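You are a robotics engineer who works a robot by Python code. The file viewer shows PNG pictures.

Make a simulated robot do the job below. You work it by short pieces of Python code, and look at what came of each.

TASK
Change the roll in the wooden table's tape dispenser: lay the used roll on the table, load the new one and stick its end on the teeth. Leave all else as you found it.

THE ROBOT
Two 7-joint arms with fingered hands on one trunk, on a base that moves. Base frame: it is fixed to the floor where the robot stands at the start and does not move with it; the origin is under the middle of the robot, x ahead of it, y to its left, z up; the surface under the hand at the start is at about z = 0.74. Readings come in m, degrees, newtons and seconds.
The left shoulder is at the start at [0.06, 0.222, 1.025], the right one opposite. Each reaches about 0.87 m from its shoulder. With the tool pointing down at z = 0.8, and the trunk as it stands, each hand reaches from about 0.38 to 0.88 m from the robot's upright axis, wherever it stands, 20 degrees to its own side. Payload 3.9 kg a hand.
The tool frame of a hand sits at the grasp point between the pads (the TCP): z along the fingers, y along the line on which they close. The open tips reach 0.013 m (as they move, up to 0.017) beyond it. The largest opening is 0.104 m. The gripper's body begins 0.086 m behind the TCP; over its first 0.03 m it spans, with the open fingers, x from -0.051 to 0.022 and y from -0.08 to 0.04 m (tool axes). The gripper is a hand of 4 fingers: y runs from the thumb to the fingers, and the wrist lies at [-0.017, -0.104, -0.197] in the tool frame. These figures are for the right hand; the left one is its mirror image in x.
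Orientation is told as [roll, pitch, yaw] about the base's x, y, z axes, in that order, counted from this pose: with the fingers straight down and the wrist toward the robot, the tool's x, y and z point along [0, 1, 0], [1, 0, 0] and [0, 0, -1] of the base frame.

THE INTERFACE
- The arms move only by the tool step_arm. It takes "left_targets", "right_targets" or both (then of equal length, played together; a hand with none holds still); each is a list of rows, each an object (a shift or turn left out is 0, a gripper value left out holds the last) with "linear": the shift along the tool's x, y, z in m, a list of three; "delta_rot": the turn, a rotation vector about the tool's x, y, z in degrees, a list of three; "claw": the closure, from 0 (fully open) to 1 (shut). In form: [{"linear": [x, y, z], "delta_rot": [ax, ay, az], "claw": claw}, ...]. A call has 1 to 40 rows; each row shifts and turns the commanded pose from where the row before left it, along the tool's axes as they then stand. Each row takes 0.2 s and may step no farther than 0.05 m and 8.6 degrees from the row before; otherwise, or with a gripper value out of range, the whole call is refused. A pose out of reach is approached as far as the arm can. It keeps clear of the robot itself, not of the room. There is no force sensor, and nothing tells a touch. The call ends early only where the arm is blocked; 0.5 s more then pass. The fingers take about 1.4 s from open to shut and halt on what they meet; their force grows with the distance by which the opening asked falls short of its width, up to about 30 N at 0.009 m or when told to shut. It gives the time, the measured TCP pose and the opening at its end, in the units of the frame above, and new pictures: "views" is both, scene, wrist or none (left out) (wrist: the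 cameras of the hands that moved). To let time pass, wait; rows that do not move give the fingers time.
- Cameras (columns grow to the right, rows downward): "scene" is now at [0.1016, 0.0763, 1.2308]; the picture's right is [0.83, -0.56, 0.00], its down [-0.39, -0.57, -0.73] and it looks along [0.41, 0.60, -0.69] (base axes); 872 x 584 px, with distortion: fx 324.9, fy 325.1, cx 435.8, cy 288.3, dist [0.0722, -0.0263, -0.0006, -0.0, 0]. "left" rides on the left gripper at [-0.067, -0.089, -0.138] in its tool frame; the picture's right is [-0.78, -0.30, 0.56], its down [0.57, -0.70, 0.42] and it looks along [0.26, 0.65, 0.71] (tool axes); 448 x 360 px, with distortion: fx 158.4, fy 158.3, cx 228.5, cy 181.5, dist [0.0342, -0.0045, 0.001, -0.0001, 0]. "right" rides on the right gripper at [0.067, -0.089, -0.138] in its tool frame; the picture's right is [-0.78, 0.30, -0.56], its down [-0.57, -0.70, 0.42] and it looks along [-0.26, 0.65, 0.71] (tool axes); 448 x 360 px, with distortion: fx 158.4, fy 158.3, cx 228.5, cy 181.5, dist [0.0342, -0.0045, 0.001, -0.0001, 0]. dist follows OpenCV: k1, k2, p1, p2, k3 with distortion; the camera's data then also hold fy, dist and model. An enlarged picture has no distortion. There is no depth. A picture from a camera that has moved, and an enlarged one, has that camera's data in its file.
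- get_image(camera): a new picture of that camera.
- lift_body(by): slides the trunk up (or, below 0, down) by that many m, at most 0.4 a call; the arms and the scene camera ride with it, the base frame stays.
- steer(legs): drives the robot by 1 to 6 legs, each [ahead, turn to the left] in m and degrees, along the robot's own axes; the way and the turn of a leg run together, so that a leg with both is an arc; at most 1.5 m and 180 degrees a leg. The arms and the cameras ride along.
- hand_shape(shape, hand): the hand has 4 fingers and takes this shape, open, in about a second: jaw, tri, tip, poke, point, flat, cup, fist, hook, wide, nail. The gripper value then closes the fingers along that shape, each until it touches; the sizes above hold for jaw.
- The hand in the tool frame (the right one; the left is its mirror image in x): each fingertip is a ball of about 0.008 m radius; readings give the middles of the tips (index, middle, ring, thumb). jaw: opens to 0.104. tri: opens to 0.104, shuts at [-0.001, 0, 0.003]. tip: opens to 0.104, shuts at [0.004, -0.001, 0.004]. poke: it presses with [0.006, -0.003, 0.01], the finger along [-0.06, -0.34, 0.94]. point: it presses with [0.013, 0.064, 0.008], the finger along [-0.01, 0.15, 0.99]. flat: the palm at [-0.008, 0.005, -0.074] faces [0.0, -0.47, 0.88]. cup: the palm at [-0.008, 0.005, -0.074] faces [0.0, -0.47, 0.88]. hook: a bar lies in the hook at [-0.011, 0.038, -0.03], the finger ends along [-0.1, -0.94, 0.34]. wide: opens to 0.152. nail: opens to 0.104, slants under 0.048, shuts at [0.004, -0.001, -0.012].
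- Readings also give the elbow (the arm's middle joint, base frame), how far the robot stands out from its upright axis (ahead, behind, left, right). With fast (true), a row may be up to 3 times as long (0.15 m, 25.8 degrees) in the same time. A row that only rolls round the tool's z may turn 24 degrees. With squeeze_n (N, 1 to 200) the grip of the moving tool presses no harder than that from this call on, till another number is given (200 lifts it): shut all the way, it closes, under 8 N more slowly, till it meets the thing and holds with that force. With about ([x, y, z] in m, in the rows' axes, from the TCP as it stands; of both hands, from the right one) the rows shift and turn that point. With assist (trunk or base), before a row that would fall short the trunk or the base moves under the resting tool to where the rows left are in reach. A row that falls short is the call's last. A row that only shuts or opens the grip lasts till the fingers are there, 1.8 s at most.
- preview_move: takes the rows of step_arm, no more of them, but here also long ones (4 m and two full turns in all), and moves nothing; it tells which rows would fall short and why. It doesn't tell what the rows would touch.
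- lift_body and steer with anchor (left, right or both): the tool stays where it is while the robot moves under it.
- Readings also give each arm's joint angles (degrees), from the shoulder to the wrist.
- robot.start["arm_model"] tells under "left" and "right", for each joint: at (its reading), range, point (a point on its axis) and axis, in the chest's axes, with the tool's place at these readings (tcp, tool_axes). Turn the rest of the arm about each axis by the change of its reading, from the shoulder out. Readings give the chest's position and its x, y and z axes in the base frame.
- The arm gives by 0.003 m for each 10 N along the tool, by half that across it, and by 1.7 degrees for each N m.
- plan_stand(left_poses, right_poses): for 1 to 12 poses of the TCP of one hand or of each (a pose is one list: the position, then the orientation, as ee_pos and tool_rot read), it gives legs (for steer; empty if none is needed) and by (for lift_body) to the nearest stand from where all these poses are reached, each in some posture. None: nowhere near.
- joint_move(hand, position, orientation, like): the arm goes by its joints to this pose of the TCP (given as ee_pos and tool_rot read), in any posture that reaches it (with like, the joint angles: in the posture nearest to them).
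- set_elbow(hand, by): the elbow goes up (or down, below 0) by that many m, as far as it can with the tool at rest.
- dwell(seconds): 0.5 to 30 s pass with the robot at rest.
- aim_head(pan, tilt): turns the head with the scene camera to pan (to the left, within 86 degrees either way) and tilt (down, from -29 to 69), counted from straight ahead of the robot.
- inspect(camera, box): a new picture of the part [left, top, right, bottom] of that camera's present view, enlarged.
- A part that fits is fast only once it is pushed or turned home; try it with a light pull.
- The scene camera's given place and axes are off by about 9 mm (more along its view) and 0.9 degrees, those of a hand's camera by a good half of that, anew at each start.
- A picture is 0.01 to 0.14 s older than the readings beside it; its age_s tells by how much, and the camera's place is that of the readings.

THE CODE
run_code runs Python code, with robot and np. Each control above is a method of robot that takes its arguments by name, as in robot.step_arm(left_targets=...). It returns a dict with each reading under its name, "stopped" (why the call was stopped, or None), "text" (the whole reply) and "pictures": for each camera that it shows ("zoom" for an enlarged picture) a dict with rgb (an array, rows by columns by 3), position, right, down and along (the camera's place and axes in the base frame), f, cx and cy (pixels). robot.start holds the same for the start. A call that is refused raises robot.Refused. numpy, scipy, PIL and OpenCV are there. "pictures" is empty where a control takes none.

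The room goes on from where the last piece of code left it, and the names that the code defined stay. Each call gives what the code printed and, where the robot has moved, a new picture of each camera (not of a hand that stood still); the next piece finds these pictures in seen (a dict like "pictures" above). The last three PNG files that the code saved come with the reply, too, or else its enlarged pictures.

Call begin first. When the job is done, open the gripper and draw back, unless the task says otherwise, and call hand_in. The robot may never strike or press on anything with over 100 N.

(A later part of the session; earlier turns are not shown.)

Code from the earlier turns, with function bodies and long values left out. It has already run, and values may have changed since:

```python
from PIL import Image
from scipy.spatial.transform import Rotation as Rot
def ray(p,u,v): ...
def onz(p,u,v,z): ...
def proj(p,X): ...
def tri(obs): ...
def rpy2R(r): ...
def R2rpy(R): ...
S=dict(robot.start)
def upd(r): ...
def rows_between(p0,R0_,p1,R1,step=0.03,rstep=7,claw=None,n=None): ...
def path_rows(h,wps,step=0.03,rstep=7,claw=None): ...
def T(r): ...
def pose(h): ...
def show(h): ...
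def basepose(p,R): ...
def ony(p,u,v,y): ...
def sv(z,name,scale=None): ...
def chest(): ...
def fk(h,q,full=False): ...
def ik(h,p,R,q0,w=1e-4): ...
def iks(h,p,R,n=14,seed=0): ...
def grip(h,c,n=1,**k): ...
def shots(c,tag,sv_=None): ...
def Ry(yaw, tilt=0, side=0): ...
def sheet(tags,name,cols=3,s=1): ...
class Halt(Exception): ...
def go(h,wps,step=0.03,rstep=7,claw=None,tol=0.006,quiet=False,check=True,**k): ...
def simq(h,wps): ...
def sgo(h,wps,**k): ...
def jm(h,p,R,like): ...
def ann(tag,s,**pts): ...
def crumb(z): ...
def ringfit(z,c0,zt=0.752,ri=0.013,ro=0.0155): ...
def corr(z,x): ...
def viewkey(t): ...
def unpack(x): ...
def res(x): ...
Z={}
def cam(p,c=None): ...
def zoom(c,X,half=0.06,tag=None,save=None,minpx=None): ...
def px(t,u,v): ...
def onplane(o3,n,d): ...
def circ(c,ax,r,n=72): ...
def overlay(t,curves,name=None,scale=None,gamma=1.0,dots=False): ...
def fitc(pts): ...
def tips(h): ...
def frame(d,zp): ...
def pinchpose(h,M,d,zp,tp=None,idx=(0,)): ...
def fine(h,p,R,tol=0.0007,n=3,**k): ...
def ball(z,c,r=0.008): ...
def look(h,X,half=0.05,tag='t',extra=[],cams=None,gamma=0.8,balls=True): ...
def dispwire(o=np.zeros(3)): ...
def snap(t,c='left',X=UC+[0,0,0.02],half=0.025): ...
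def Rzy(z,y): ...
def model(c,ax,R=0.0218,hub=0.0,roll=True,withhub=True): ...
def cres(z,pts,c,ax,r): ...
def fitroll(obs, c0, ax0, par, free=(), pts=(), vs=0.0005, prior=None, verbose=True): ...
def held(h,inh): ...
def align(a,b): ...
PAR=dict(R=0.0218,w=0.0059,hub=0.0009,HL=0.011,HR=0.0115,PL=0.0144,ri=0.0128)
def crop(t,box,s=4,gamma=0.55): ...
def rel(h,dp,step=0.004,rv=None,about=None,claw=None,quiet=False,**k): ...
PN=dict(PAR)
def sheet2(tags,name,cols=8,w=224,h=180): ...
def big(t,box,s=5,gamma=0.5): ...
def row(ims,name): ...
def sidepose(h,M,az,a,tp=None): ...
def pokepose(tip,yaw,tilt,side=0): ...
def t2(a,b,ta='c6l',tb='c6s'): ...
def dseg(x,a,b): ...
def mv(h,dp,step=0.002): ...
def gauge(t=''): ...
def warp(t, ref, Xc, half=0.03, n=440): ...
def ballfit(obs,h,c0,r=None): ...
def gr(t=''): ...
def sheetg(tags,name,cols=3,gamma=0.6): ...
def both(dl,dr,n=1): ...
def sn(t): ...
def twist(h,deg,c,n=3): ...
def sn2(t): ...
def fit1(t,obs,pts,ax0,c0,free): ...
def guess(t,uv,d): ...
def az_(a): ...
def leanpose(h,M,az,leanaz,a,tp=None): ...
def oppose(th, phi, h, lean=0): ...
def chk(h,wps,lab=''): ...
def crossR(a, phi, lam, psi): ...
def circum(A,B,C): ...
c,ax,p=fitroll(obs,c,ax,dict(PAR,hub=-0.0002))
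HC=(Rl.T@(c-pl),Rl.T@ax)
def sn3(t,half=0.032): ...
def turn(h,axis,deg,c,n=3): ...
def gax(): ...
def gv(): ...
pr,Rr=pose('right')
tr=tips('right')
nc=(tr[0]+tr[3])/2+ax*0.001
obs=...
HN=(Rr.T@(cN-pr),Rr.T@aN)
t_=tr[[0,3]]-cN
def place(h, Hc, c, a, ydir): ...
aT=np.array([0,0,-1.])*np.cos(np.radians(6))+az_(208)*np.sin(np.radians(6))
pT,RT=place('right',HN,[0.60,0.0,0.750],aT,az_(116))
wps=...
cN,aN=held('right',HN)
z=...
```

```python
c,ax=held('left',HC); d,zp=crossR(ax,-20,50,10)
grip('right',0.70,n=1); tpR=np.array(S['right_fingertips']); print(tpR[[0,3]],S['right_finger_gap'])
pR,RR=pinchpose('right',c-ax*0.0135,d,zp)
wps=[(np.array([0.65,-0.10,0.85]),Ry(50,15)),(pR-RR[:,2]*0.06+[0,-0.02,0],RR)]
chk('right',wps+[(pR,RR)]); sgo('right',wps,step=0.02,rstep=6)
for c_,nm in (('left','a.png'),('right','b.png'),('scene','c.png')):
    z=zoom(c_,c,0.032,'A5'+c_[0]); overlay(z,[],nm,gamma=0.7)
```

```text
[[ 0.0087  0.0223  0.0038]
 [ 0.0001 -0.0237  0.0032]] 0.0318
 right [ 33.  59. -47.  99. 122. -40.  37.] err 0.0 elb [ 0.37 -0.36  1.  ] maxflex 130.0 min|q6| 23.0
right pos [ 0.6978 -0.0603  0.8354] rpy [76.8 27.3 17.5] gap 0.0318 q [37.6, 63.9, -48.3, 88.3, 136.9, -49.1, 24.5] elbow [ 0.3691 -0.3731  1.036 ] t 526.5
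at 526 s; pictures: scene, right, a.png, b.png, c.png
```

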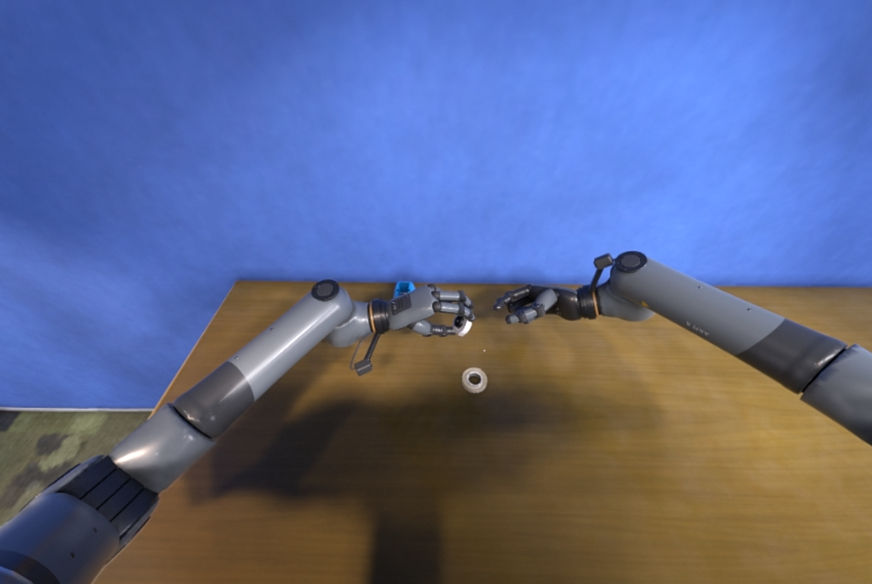

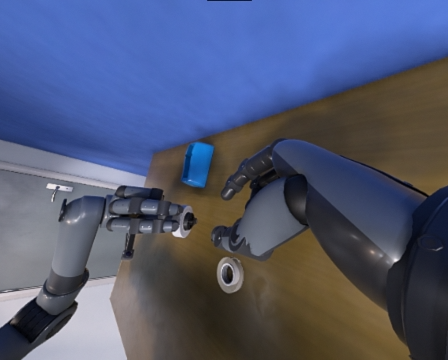

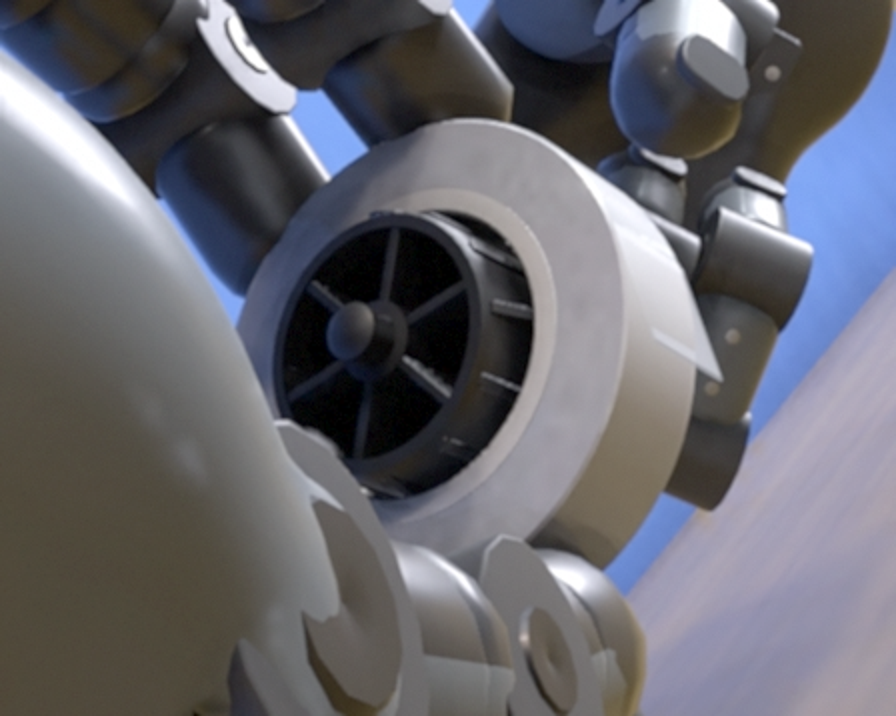

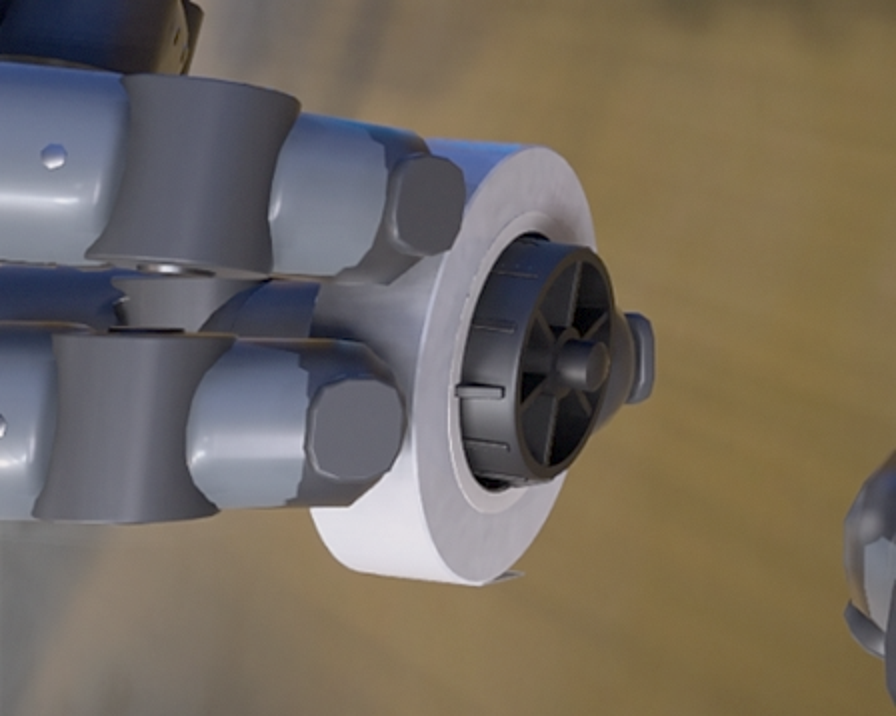

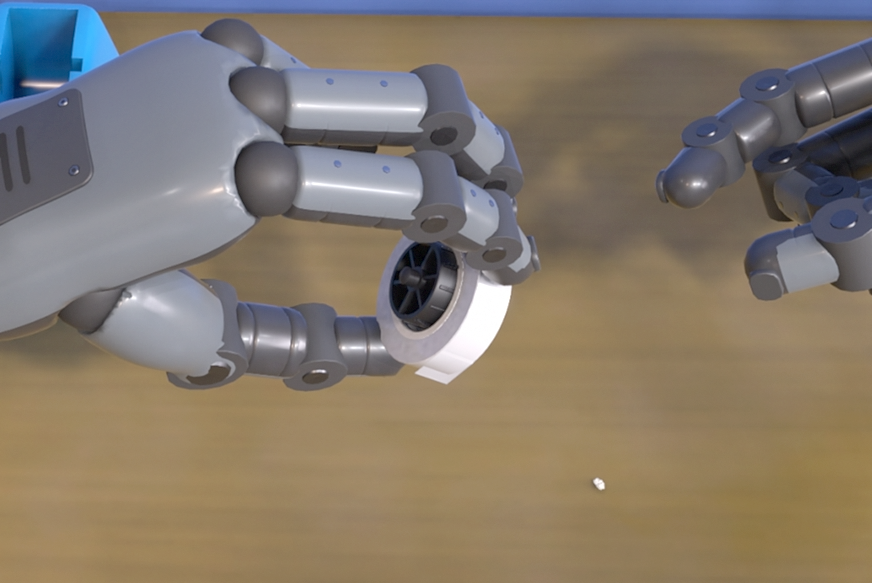

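```python
obs=[('A5l','w','R',[(238,330),(270,255),(335,175),(420,126),(480,119),(550,142),(600,200),(624,290),(615,390),(580,480),(530,540)]),
('A5l','hub+HL','HR',[(276,370),(295,295),(340,238),(400,213),(450,230),(478,290),(475,370),(440,435),(390,472),(355,477)]),
('A5r','-w','R',[(535,147),(490,172),(450,250),(420,350),(417,460),(440,550),(478,585),(520,558),(560,490),(595,245),(580,180)]),
('A5r','hub-HL','HR',[(585,247),(555,272),(528,340),(516,410),(525,462),(545,481),(575,455),(600,395),(613,320),(606,268)]),
('A5r','w','R',[(312,512),(325,545),(350,570)]),
('A5s','w','R',[(378,300),(385,345),(405,364),(440,352),(468,310),(390,255)]),('A5s','-w','R',[(511,290),(498,335),(470,367)])]
c,ax,p=fitroll(obs,c,ax,dict(PAR,hub=0),free=('hub',)); hubo=p['hub']
pl,Rl=pose('left'); HC=(Rl.T@(c-pl),Rl.T@ax); print(HC)
t_=tips('left')[[0,1,3]]-c; print('axial',t_@ax,'radial',np.linalg.norm(t_-np.outer(t_@ax,ax),axis=1))
overlay('A5r',model(c,ax,0.0222,hubo),'a.png',gamma=0.7); overlay('A5l',model(c,ax,0.0222,hubo),'b.png',gamma=0.7)
```

```text
c [0.6747 0.0289 0.8349] ax [-0.1018  0.8083  0.5799] {'hub': np.float64(-0.44)} rms 1.63 sd [0.34 0.41 0.36 0.23 0.17 0.09] {'A5l': array([-0.1,  0.3, -0.1]), 'A5r': array([0.2, 0.1, 0.1]), 'A5s': array([-0.1, -0.4, -0. ])}
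(array([0.0007, 0.0001, 0.0041]), array([ 0.041 ,  0.0278, -0.9988]))
axial [0.0001 0.0007 0.0004] radial [0.0287 0.0276 0.0272]
at 526 s; pictures: a.png, b.png
```

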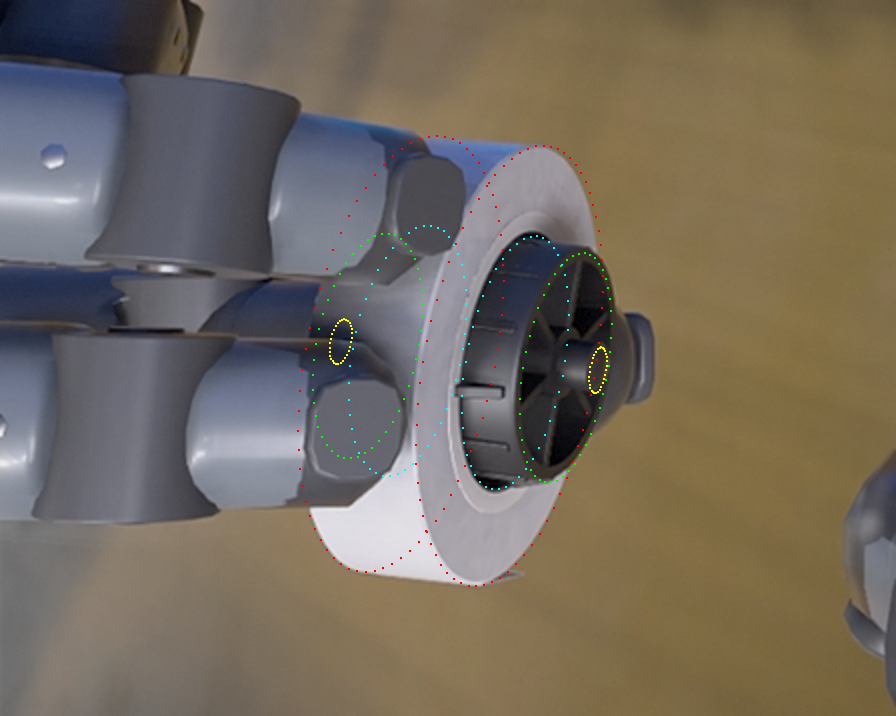

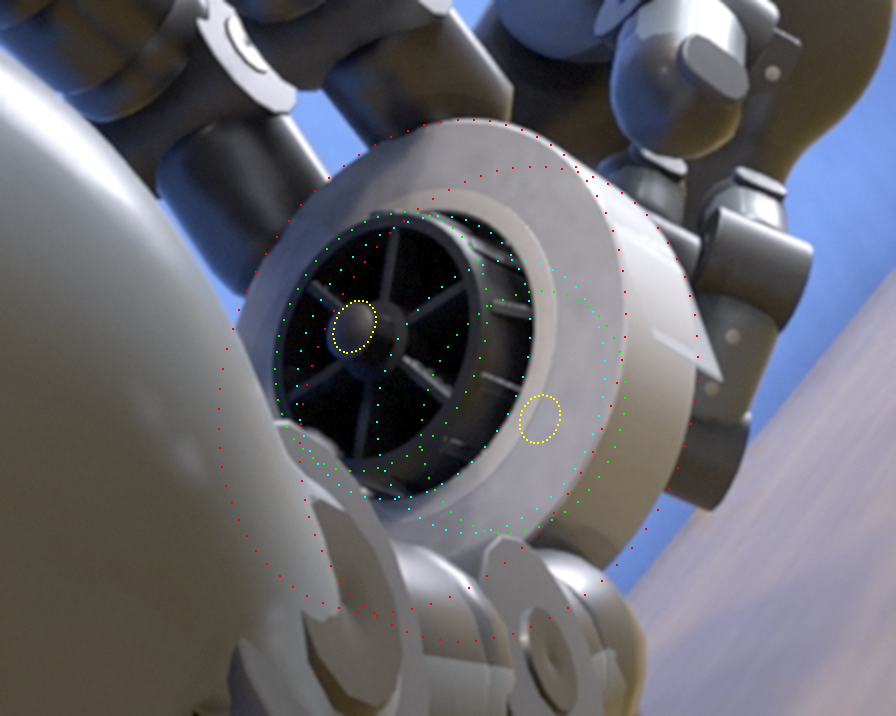

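```python
grip('left',1.0,n=1,squeeze_n=24)
grip('right',0.745,n=1); tpR=np.array(S['right_fingertips']); print(tpR[[0,3]],S['right_finger_gap'])
d,zp=crossR(ax,-20,50,10); s_=np.cross(d,ax)
pR,RR=pinchpose('right',c-ax*0.0165,d,zp)
sgo('right',[(pR-ax*0.02-RR[:,2]*0.01,RR),(pR-ax*0.004,RR)],step=0.01); fine('right',pR,RR,step=0.002)
t_=tips('right')[[0,3]]-c; print('axial',t_@ax,'d',t_@d,'s',t_@s_)
look('right',c-ax*0.008,0.035,'A6',cams=['right','scene'],extra=model(c,ax,0.0222,hubo)[:1])
```

```text
[[ 0.0087  0.0203  0.0039]
 [ 0.0009 -0.0207  0.0022]] 0.0262
right pos [0.6748 0.0084 0.82  ] rpy [76.  27.5 15.3] gap 0.0289 q [39.9, 63.6, -56.4, 99.2, 131.3, -34.4, 32.6] elbow [ 0.3762 -0.3686  1.0363] t 530.2
right pos [0.6774 0.0118 0.8224] rpy [75.5 27.3 15. ] gap 0.029 q [40.6, 63.5, -57.0, 99.8, 130.2, -33.8, 33.7] elbow [ 0.3802 -0.369   1.0358] t 532.8
axial [-0.0159 -0.0157] d [ 0.0224 -0.0207] s [ 0.0009 -0.0007]
at 533 s; pictures: scene, right, a.png, b.png
```

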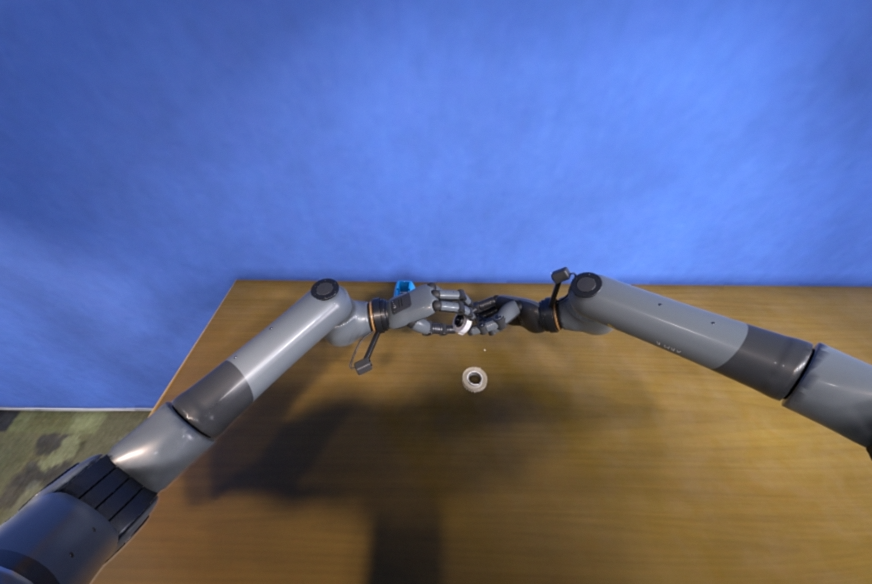

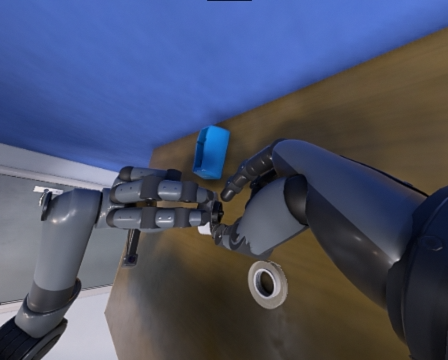

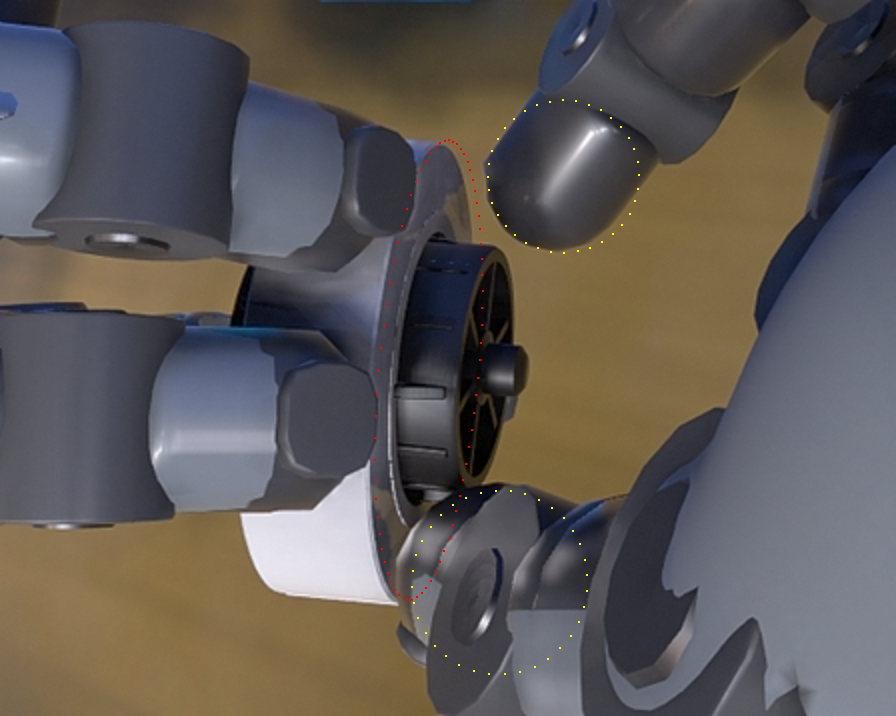

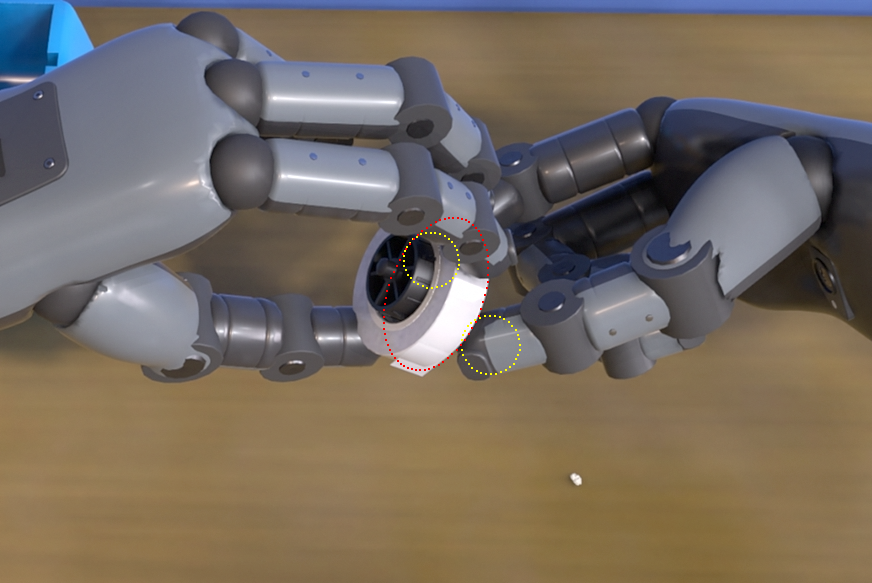

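```python
mid=tips('right')[[0,3]].mean(0)
rel('right',ax*0.002-d*0.0005,step=0.001,rv=s_*3.5,about=mid)
CM={'left':pose('left')[0].copy(),'right':pose('right')[0].copy()}
X=c-ax*0.008; tg=[]; tl=[]; sn3('A7',0.028)
mv('right',ax*0.0025,0.001); gv(); sn3('A8',0.028)
grip('right',0.80,n=1,squeeze_n=25); grip('right',1.0,n=1,squeeze_n=25); gv(); sn3('A9',0.028)
t_=tips('right')[[0,3]]-c; print('axial',t_@ax,'d',t_@d,'s',t_@s_)
sheetg(tg+tl,'a.png',3,0.65); overlay('A9r',[],'b.png',gamma=0.65)
```

```text
right pos [0.6765 0.0139 0.8229] rpy [77.1 25.4 18.2] gap 0.029 q [38.8, 61.3, -53.9, 97.0, 132.4, -37.5, 28.5] elbow [ 0.3774 -0.363   1.0229] t 533.7
L ax -1.2 d -0.3 s 1.1 | R ax 0.4 d 0.6 s 0.1 gaps 0.0337 0.0235 sep 22.9
L ax 0.5 d 0.2 s 0.5 | R ax -0.4 d 1.2 s -0.5 gaps 0.0337 0.0203 sep 20.4
axial [-0.0102 -0.0162] d [ 0.0171 -0.0191] s [-0.0003 -0.0029]
at 536 s; pictures: scene, right, a.png, b.png
```

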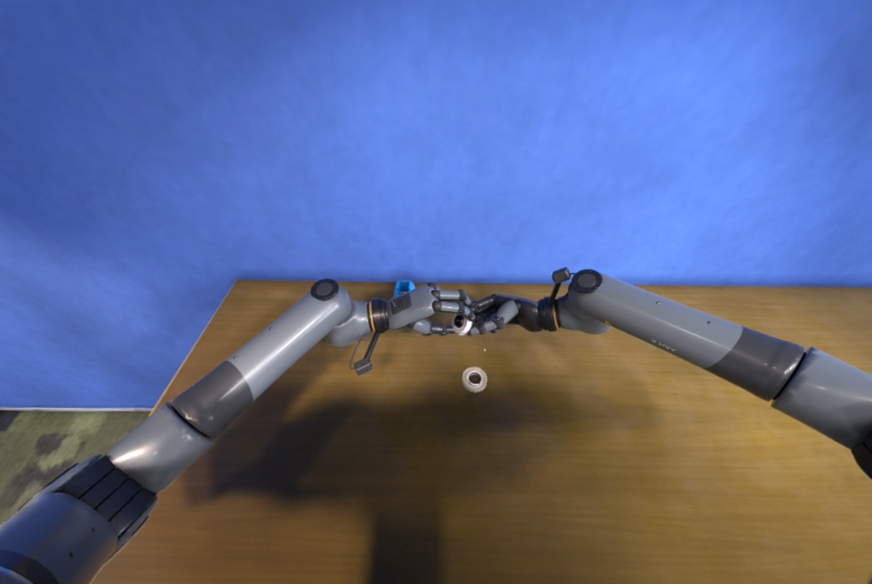

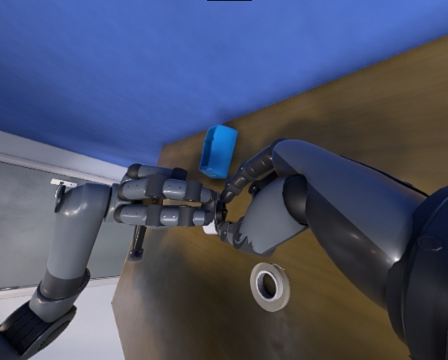

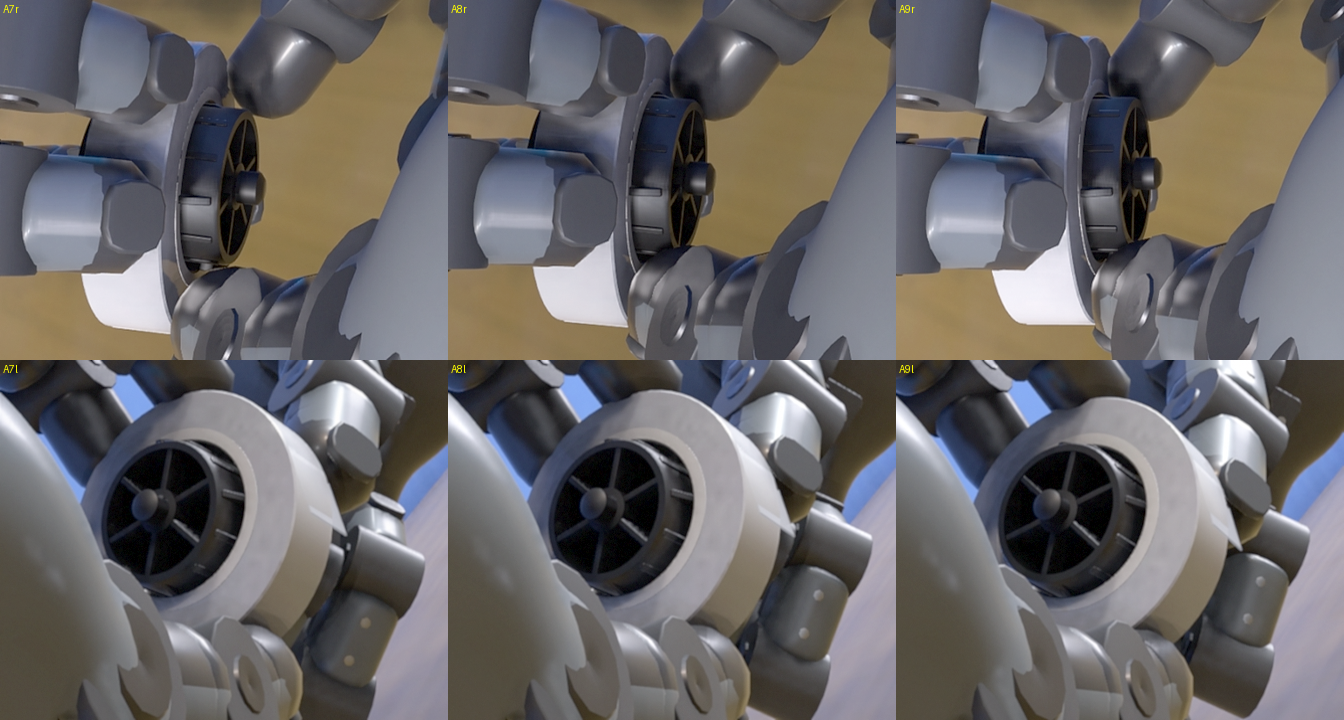

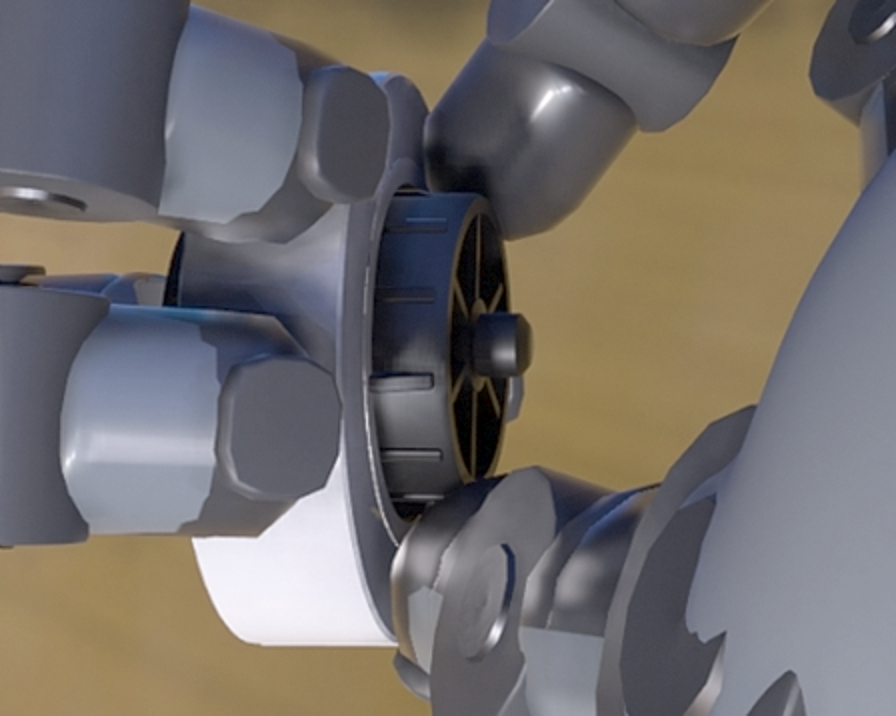

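```python
def wiggle(h,rad,pull,e1,e2,n=12,turns=1):
    p,R=pose(h); rows=[]; prev=np.zeros(3); N=n*turns
    for i in range(N+1):
        an=2*np.pi*i/n; cur=rad*(np.cos(an)*e1+np.sin(an)*e2)+np.array(pull)*i/N; rows.append({'linear':[float(x) for x in R.T@(cur-prev)]}); prev=cur
    rows.append({'linear':[float(x) for x in R.T@(np.array(pull)-prev)]})
    r=upd(robot.step_arm(**{h+'_targets':rows})); CM[h]=CM[h]+np.array(pull)
    if r.get('stopped'): print(r['stopped']); raise Halt('stopped')
tg=[]; tl=[]
mv('right',-ax*0.003,0.001); gv(); sn3('B0',0.028)
if S['right_finger_gap']>0.015:
    wiggle('right',0.0012,-ax*0.001,d,s_); gv(); sn3('B1',0.028)
sheetg(tg+tl,'a.png',len(tg),0.65)
```

```text
L ax 1.2 d 0.0 s 0.4 | R ax -2.6 d 0.8 s -0.2 gaps 0.0345 0.0199 sep 20.4
L ax 2.2 d -0.4 s -0.4 | R ax -1.4 d 0.3 s -0.9 gaps 0.0337 0.0199 sep 21.6
at 540 s; pictures: scene, a.png
```

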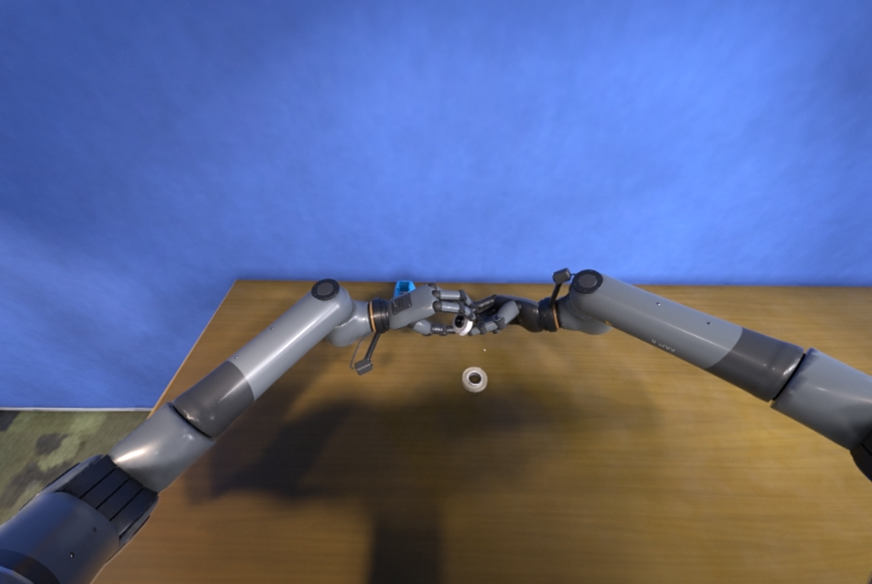

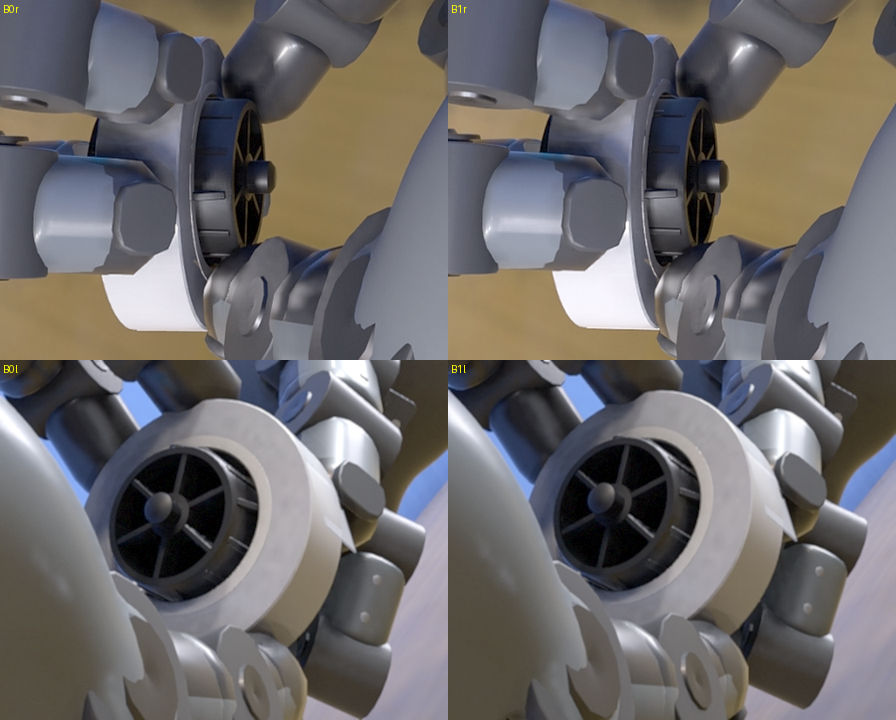

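```python
import inspect as _i
show('left');show('right')
print(CM, c, ax, d, s_, X)
print(gv())
```

```text
left pos [0.6742 0.0307 0.8363] rpy [ -0.2 -55.9 -79.7] gap 0.0337 q [24.8, 33.2, -32.5, 93.4, 129.7, -43.8, -84.6] elbow [0.3582 0.4389 0.9083] t 540.5
right pos [0.6766 0.0133 0.8236] rpy [77.3 25.6 18.4] gap 0.0199 q [38.7, 61.1, -53.7, 96.9, 132.4, -37.7, 28.6] elbow [ 0.3811 -0.3635  1.0246] t 540.5
{'left': array([0.6735, 0.0325, 0.8374]), 'right': array([0.6767, 0.0127, 0.822 ])} [0.6747 0.0289 0.8349] [-0.1018  0.8083  0.5799] [ 0.8955  0.3283 -0.3004] [ 0.4332 -0.4887  0.7573] [0.6755 0.0225 0.8303]
L ax 2.2 d -0.4 s -0.4 | R ax -1.4 d 0.3 s -0.9 gaps 0.0337 0.0199 sep 21.6
None
at 540 s; pictures: none, as the robot has not moved
```

```python
tg=[];tl=[]
sn3('p0')
z=zoom('scene',X,0.05,'p0s')
Image.fromarray(Z['p0r']['rgb']).save('a.png');Image.fromarray(Z['p0l']['rgb']).save('b.png');Image.fromarray(Z['p0s']['rgb']).save('c.png')
print(tips('right'),tips('left'))
```

```text
[[ 0.6922  0.0242  0.8219]
 [ 0.6938 -0.0422  0.8267]
 [ 0.689  -0.0552  0.8117]
 [ 0.6605  0.0091  0.8282]] [[0.668  0.0114 0.8574]
 [0.6885 0.0153 0.8565]
 [0.6949 0.0905 0.8692]
 [0.6721 0.0427 0.8131]]
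at 540 s; pictures: a.png, b.png, c.png
```

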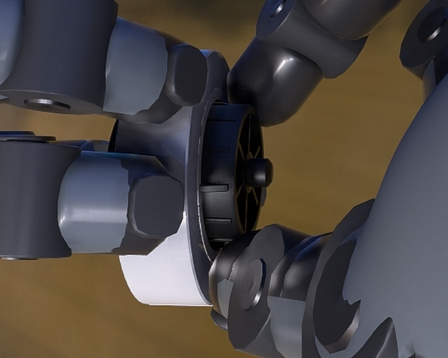

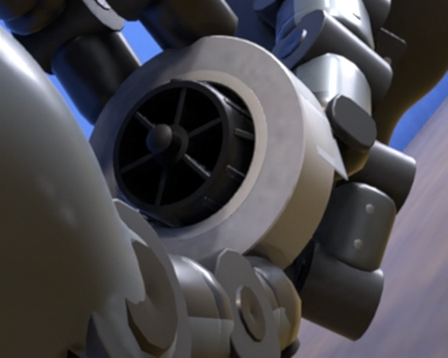

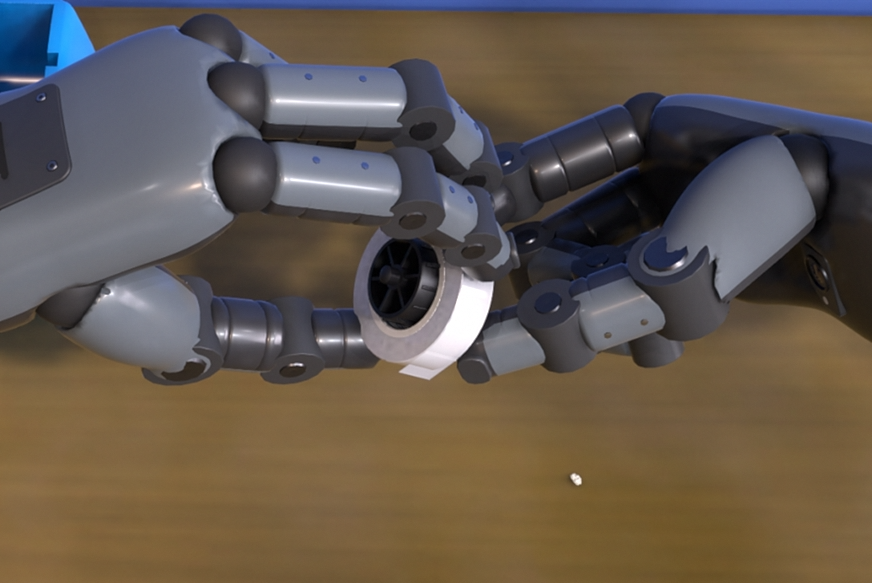

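```python
wiggle('right',0.0016,-ax*0.0015,d,s_,n=12,turns=1); gv(); sn3('p1')
wiggle('right',0.0016,-ax*0.0012,d,s_,n=12,turns=1); gv(); sn3('p2')
sheetg(tg+tl,'a.png',cols=3)
```

```text
L ax 0.9 d -0.4 s -0.6 | R ax -0.0 d 0.7 s 0.3 gaps 0.034 0.0113 sep 25.9
L ax -0.1 d 0.7 s -0.8 | R ax 0.4 d 0.0 s 1.0 gaps 0.0336 0.0002 sep 28.5
at 548 s; pictures: scene, right, left, a.png
```

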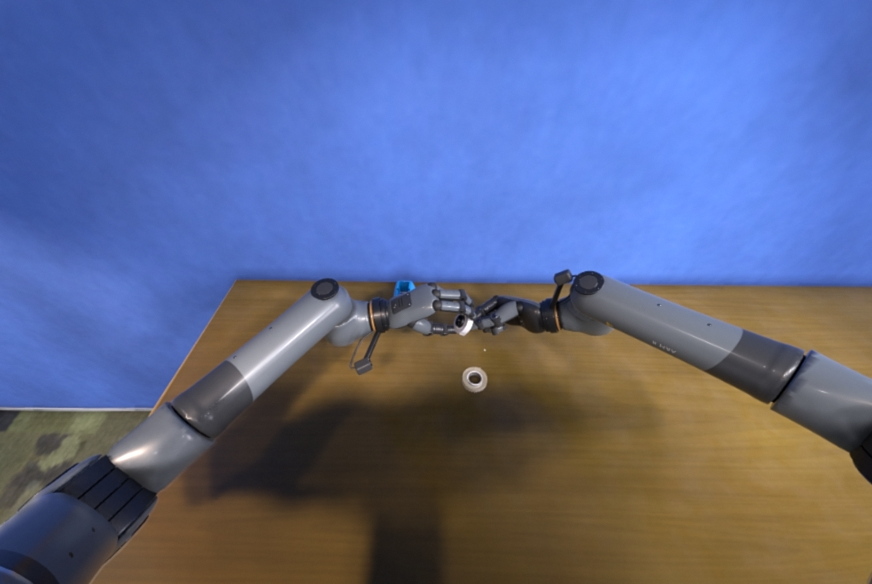

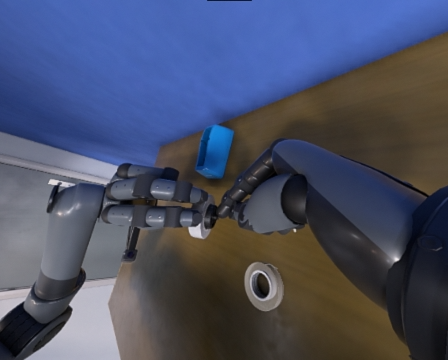

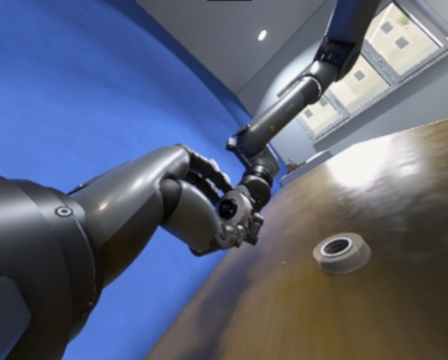

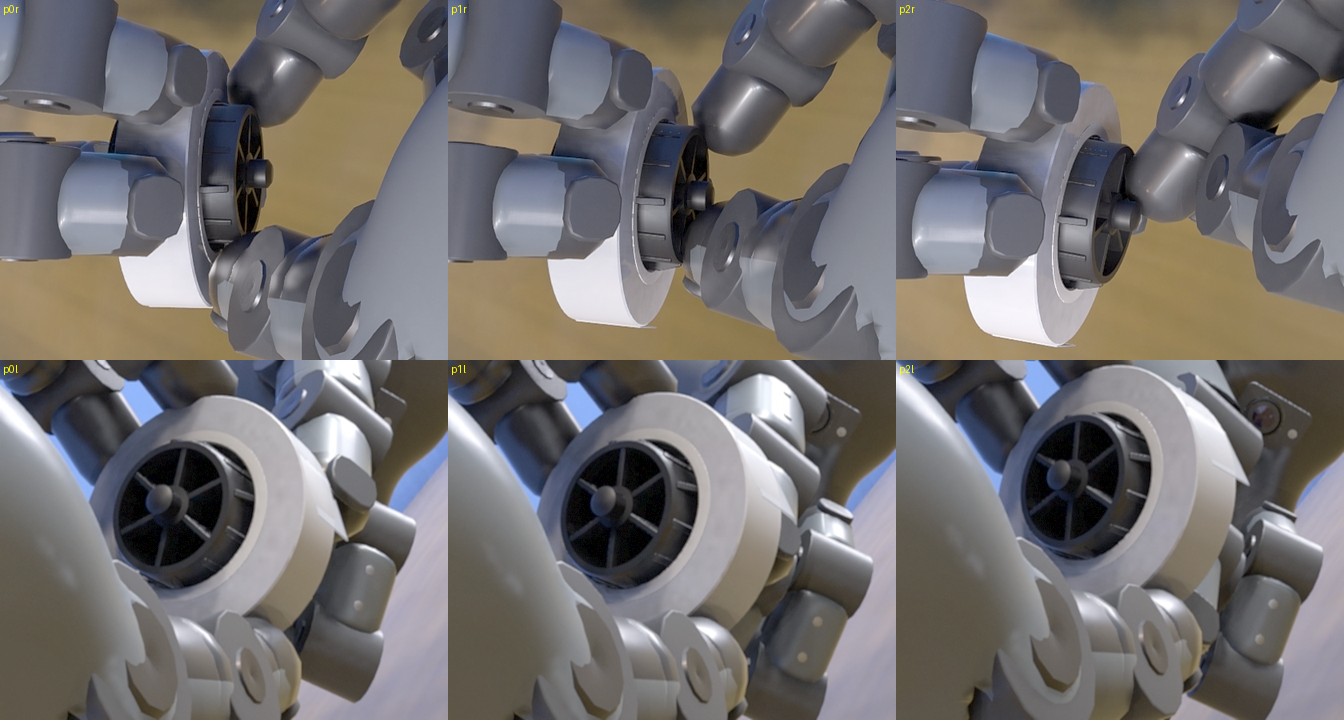

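```python
rel('right',-ax*0.02,step=0.006); grip('right',0.5,1,squeeze_n=25)
show('right'); show('left')
for h in ('left','right'):
    p,R=pose(h); cam=p+R@np.array([0.067*(1 if h=='right' else -1),-0.089,-0.138]); print(h,'cam',cam)
print(PAR,PN)
```

```text
right pos [ 0.6767 -0.0061  0.8093] rpy [77.1 25.4 18.3] gap 0.0002 q [36.0, 60.6, -51.3, 93.9, 133.3, -40.6, 24.9] elbow [ 0.3711 -0.3666  1.016 ] t 550.9
right pos [ 0.6765 -0.006   0.8093] rpy [77.  25.4 18.2] gap 0.0509 q [36.0, 60.6, -51.4, 93.9, 133.3, -40.6, 25.0] elbow [ 0.3711 -0.3666  1.016 ] t 552.6
left pos [0.6733 0.0325 0.8375] rpy [ -0.6 -56.1 -79.2] gap 0.0363 q [24.8, 33.4, -32.4, 93.5, 129.7, -43.7, -84.4] elbow [0.3565 0.4397 0.91  ] t 552.6
left cam [0.578  0.1821 0.841 ]
right cam [ 0.6767 -0.1317  0.9345]
{'R': 0.0222, 'w': 0.0059, 'hub': 0.0011, 'HL': 0.011, 'HR': 0.0115, 'PL': 0.0144, 'ri': 0.0128} {'R': 0.0243, 'w': 0.0059, 'hub': 0.0011, 'HL': 0.011, 'HR': 0.0115, 'PL': 0.0144, 'ri': 0.0128, 'ro': 0.0153}
at 553 s; pictures: scene, right
```

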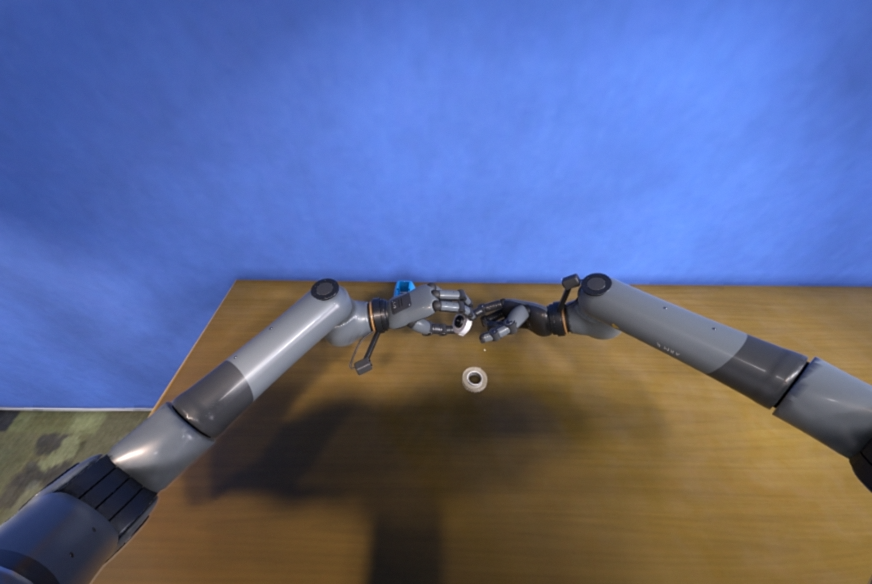

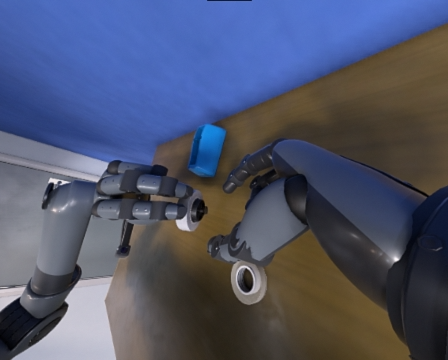

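```python
rel('right',[0,-0.03,0],step=0.02)
p,R=pose('right'); camR=p+R@np.array([0.067,-0.089,-0.138]); print(camR)
pL,RL=pose('left')
w=[(pL+np.array([0,0.01,0.06]),RL),(np.array([0.665,0.0,0.94]),Ry(-40,15)),(camR+np.array([0.0,0.085,0.010]),Ry(-25,0))]
print(chk('left',w))
```

```text
right pos [ 0.6768 -0.0347  0.8097] rpy [76.9 25.4 18.1] gap 0.0509 q [34.6, 62.7, -49.6, 91.9, 136.6, -44.2, 21.2] elbow [ 0.3626 -0.3721  1.0214] t 553.5
[ 0.6767 -0.1602  0.9351]
 left [ 55.   4. -48.  97.  22. -94.  47.] err 0.0001 elb [0.46 0.26 0.97] maxflex 123.0 min|q6| 30.0
None
at 553 s; pictures: scene, right
```

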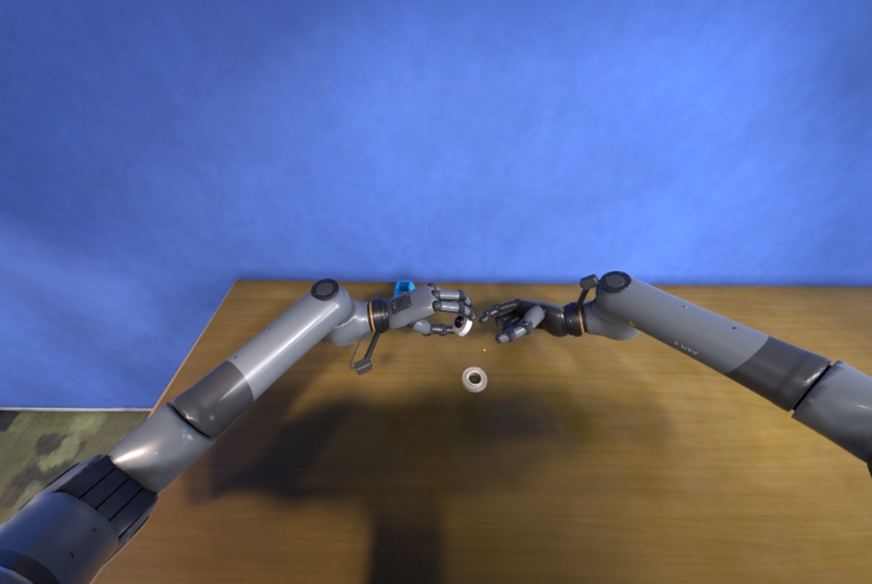

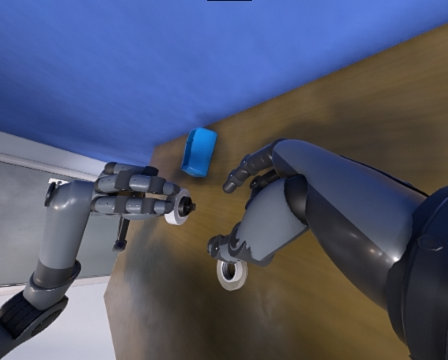

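```python
w=[(pL+np.array([0,0.01,0.06]),RL),(np.array([0.665,0.0,0.94]),Ry(-50,25)),(camR+np.array([0.0,0.085,0.012]),Ry(-35,5))]
go('left',w,step=0.02)
c,ax=held('left',HC); print(c,ax)
z=zoom('right',c-ax*0.006,0.018,'q0',minpx=22); Image.fromarray((255*(z['rgb']/255.)**0.55).astype(np.uint8)).resize((1344,1080),Image.BICUBIC).save('a.png')
```

```text
left pos [ 0.677  -0.0763  0.9482] rpy [  0.2  -5.2 -35.1] gap 0.0343 q [55.3, 11.4, -50.9, 102.5, 27.2, -84.7, 42.0] elbow [0.4705 0.2988 0.9752] t 557.5
[ 0.6779 -0.0759  0.9441] [-0.0298  0.0669  0.9973]
Traceback (most recent call last):
  File "code170", line 4, in <module>
    z=zoom('right',c-ax*0.006,0.018,'q0',minpx=22); Image.fromarray((255*(z['rgb']/255.)**0.55).astype(np.uint8)).resize((1344,1080),Image.BICUBIC).save('a.png')
  File "code27", line 12, in zoom
    r=upd(robot.get_image(camera=c)); p=cam(r['pictures'][c],c)
                                        ~~~^^^^^^^^^^^^^^^^^^^^
TypeError: 'numpy.ndarray' object is not callable
at 558 s; pictures: scene, left
```

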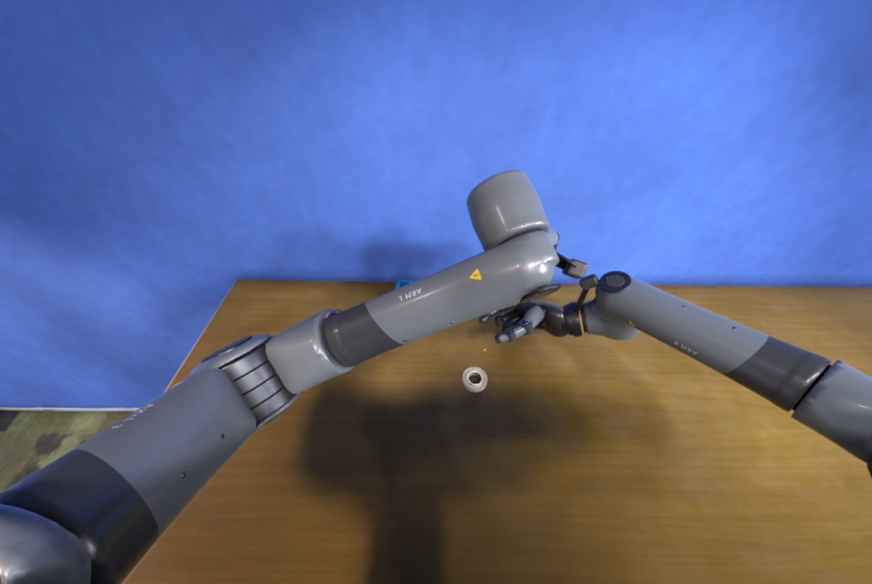

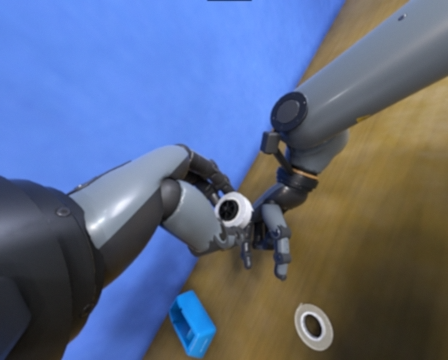

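```python
import linecache
srcs={k:''.join(v[2]) for k,v in linecache.cache.items() if k.startswith('code') and len(v)>2}
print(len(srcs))
import ast
def finddef(name):
    out=[]
    for k in sorted(srcs,key=lambda s:int(s[4:])):
        try: t=ast.parse(srcs[k])
        except Exception: continue
        for n in t.body:
            if isinstance(n,ast.FunctionDef) and n.name==name: out.append((k,ast.get_source_segment(srcs[k],n)))
    return out
for k,s in finddef('cam'): print(k); print(s)
names=set()
for k in srcs:
    try:
        for n in ast.parse(srcs[k]).body:
            if isinstance(n,ast.FunctionDef): names.add(n.name)
    except Exception: pass
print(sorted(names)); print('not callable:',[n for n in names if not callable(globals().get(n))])
```

```text
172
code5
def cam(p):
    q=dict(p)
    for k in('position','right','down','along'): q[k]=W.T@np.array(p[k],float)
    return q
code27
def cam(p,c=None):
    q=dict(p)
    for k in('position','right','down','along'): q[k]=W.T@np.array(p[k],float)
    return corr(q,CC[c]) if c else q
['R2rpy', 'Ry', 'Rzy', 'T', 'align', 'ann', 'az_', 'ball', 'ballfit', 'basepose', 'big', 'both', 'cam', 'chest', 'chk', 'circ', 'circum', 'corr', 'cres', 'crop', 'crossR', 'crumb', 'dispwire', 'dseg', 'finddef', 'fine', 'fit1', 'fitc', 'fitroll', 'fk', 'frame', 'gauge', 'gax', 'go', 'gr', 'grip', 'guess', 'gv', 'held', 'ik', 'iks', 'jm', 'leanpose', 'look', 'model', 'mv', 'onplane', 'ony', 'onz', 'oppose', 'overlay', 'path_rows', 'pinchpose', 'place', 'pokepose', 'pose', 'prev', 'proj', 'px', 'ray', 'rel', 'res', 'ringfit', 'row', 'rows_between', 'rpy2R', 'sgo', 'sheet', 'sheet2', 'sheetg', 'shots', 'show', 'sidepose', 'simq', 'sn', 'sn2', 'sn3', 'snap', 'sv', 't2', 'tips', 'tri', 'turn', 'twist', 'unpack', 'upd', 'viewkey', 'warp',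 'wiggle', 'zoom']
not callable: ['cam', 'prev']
at 558 s; pictures: none, as the robot has not moved
```

```python
exec(finddef('cam')[-1][1])
def gam(z,g=0.55,size=(1344,1080)): return Image.fromarray((255*(z['rgb']/255.)**g).astype(np.uint8)).resize(size,Image.BICUBIC)
z=zoom('right',c-ax*0.006,0.018,'q0',minpx=22); gam(z).save('a.png')
```

```text
at 558 s; pictures: a.png
```

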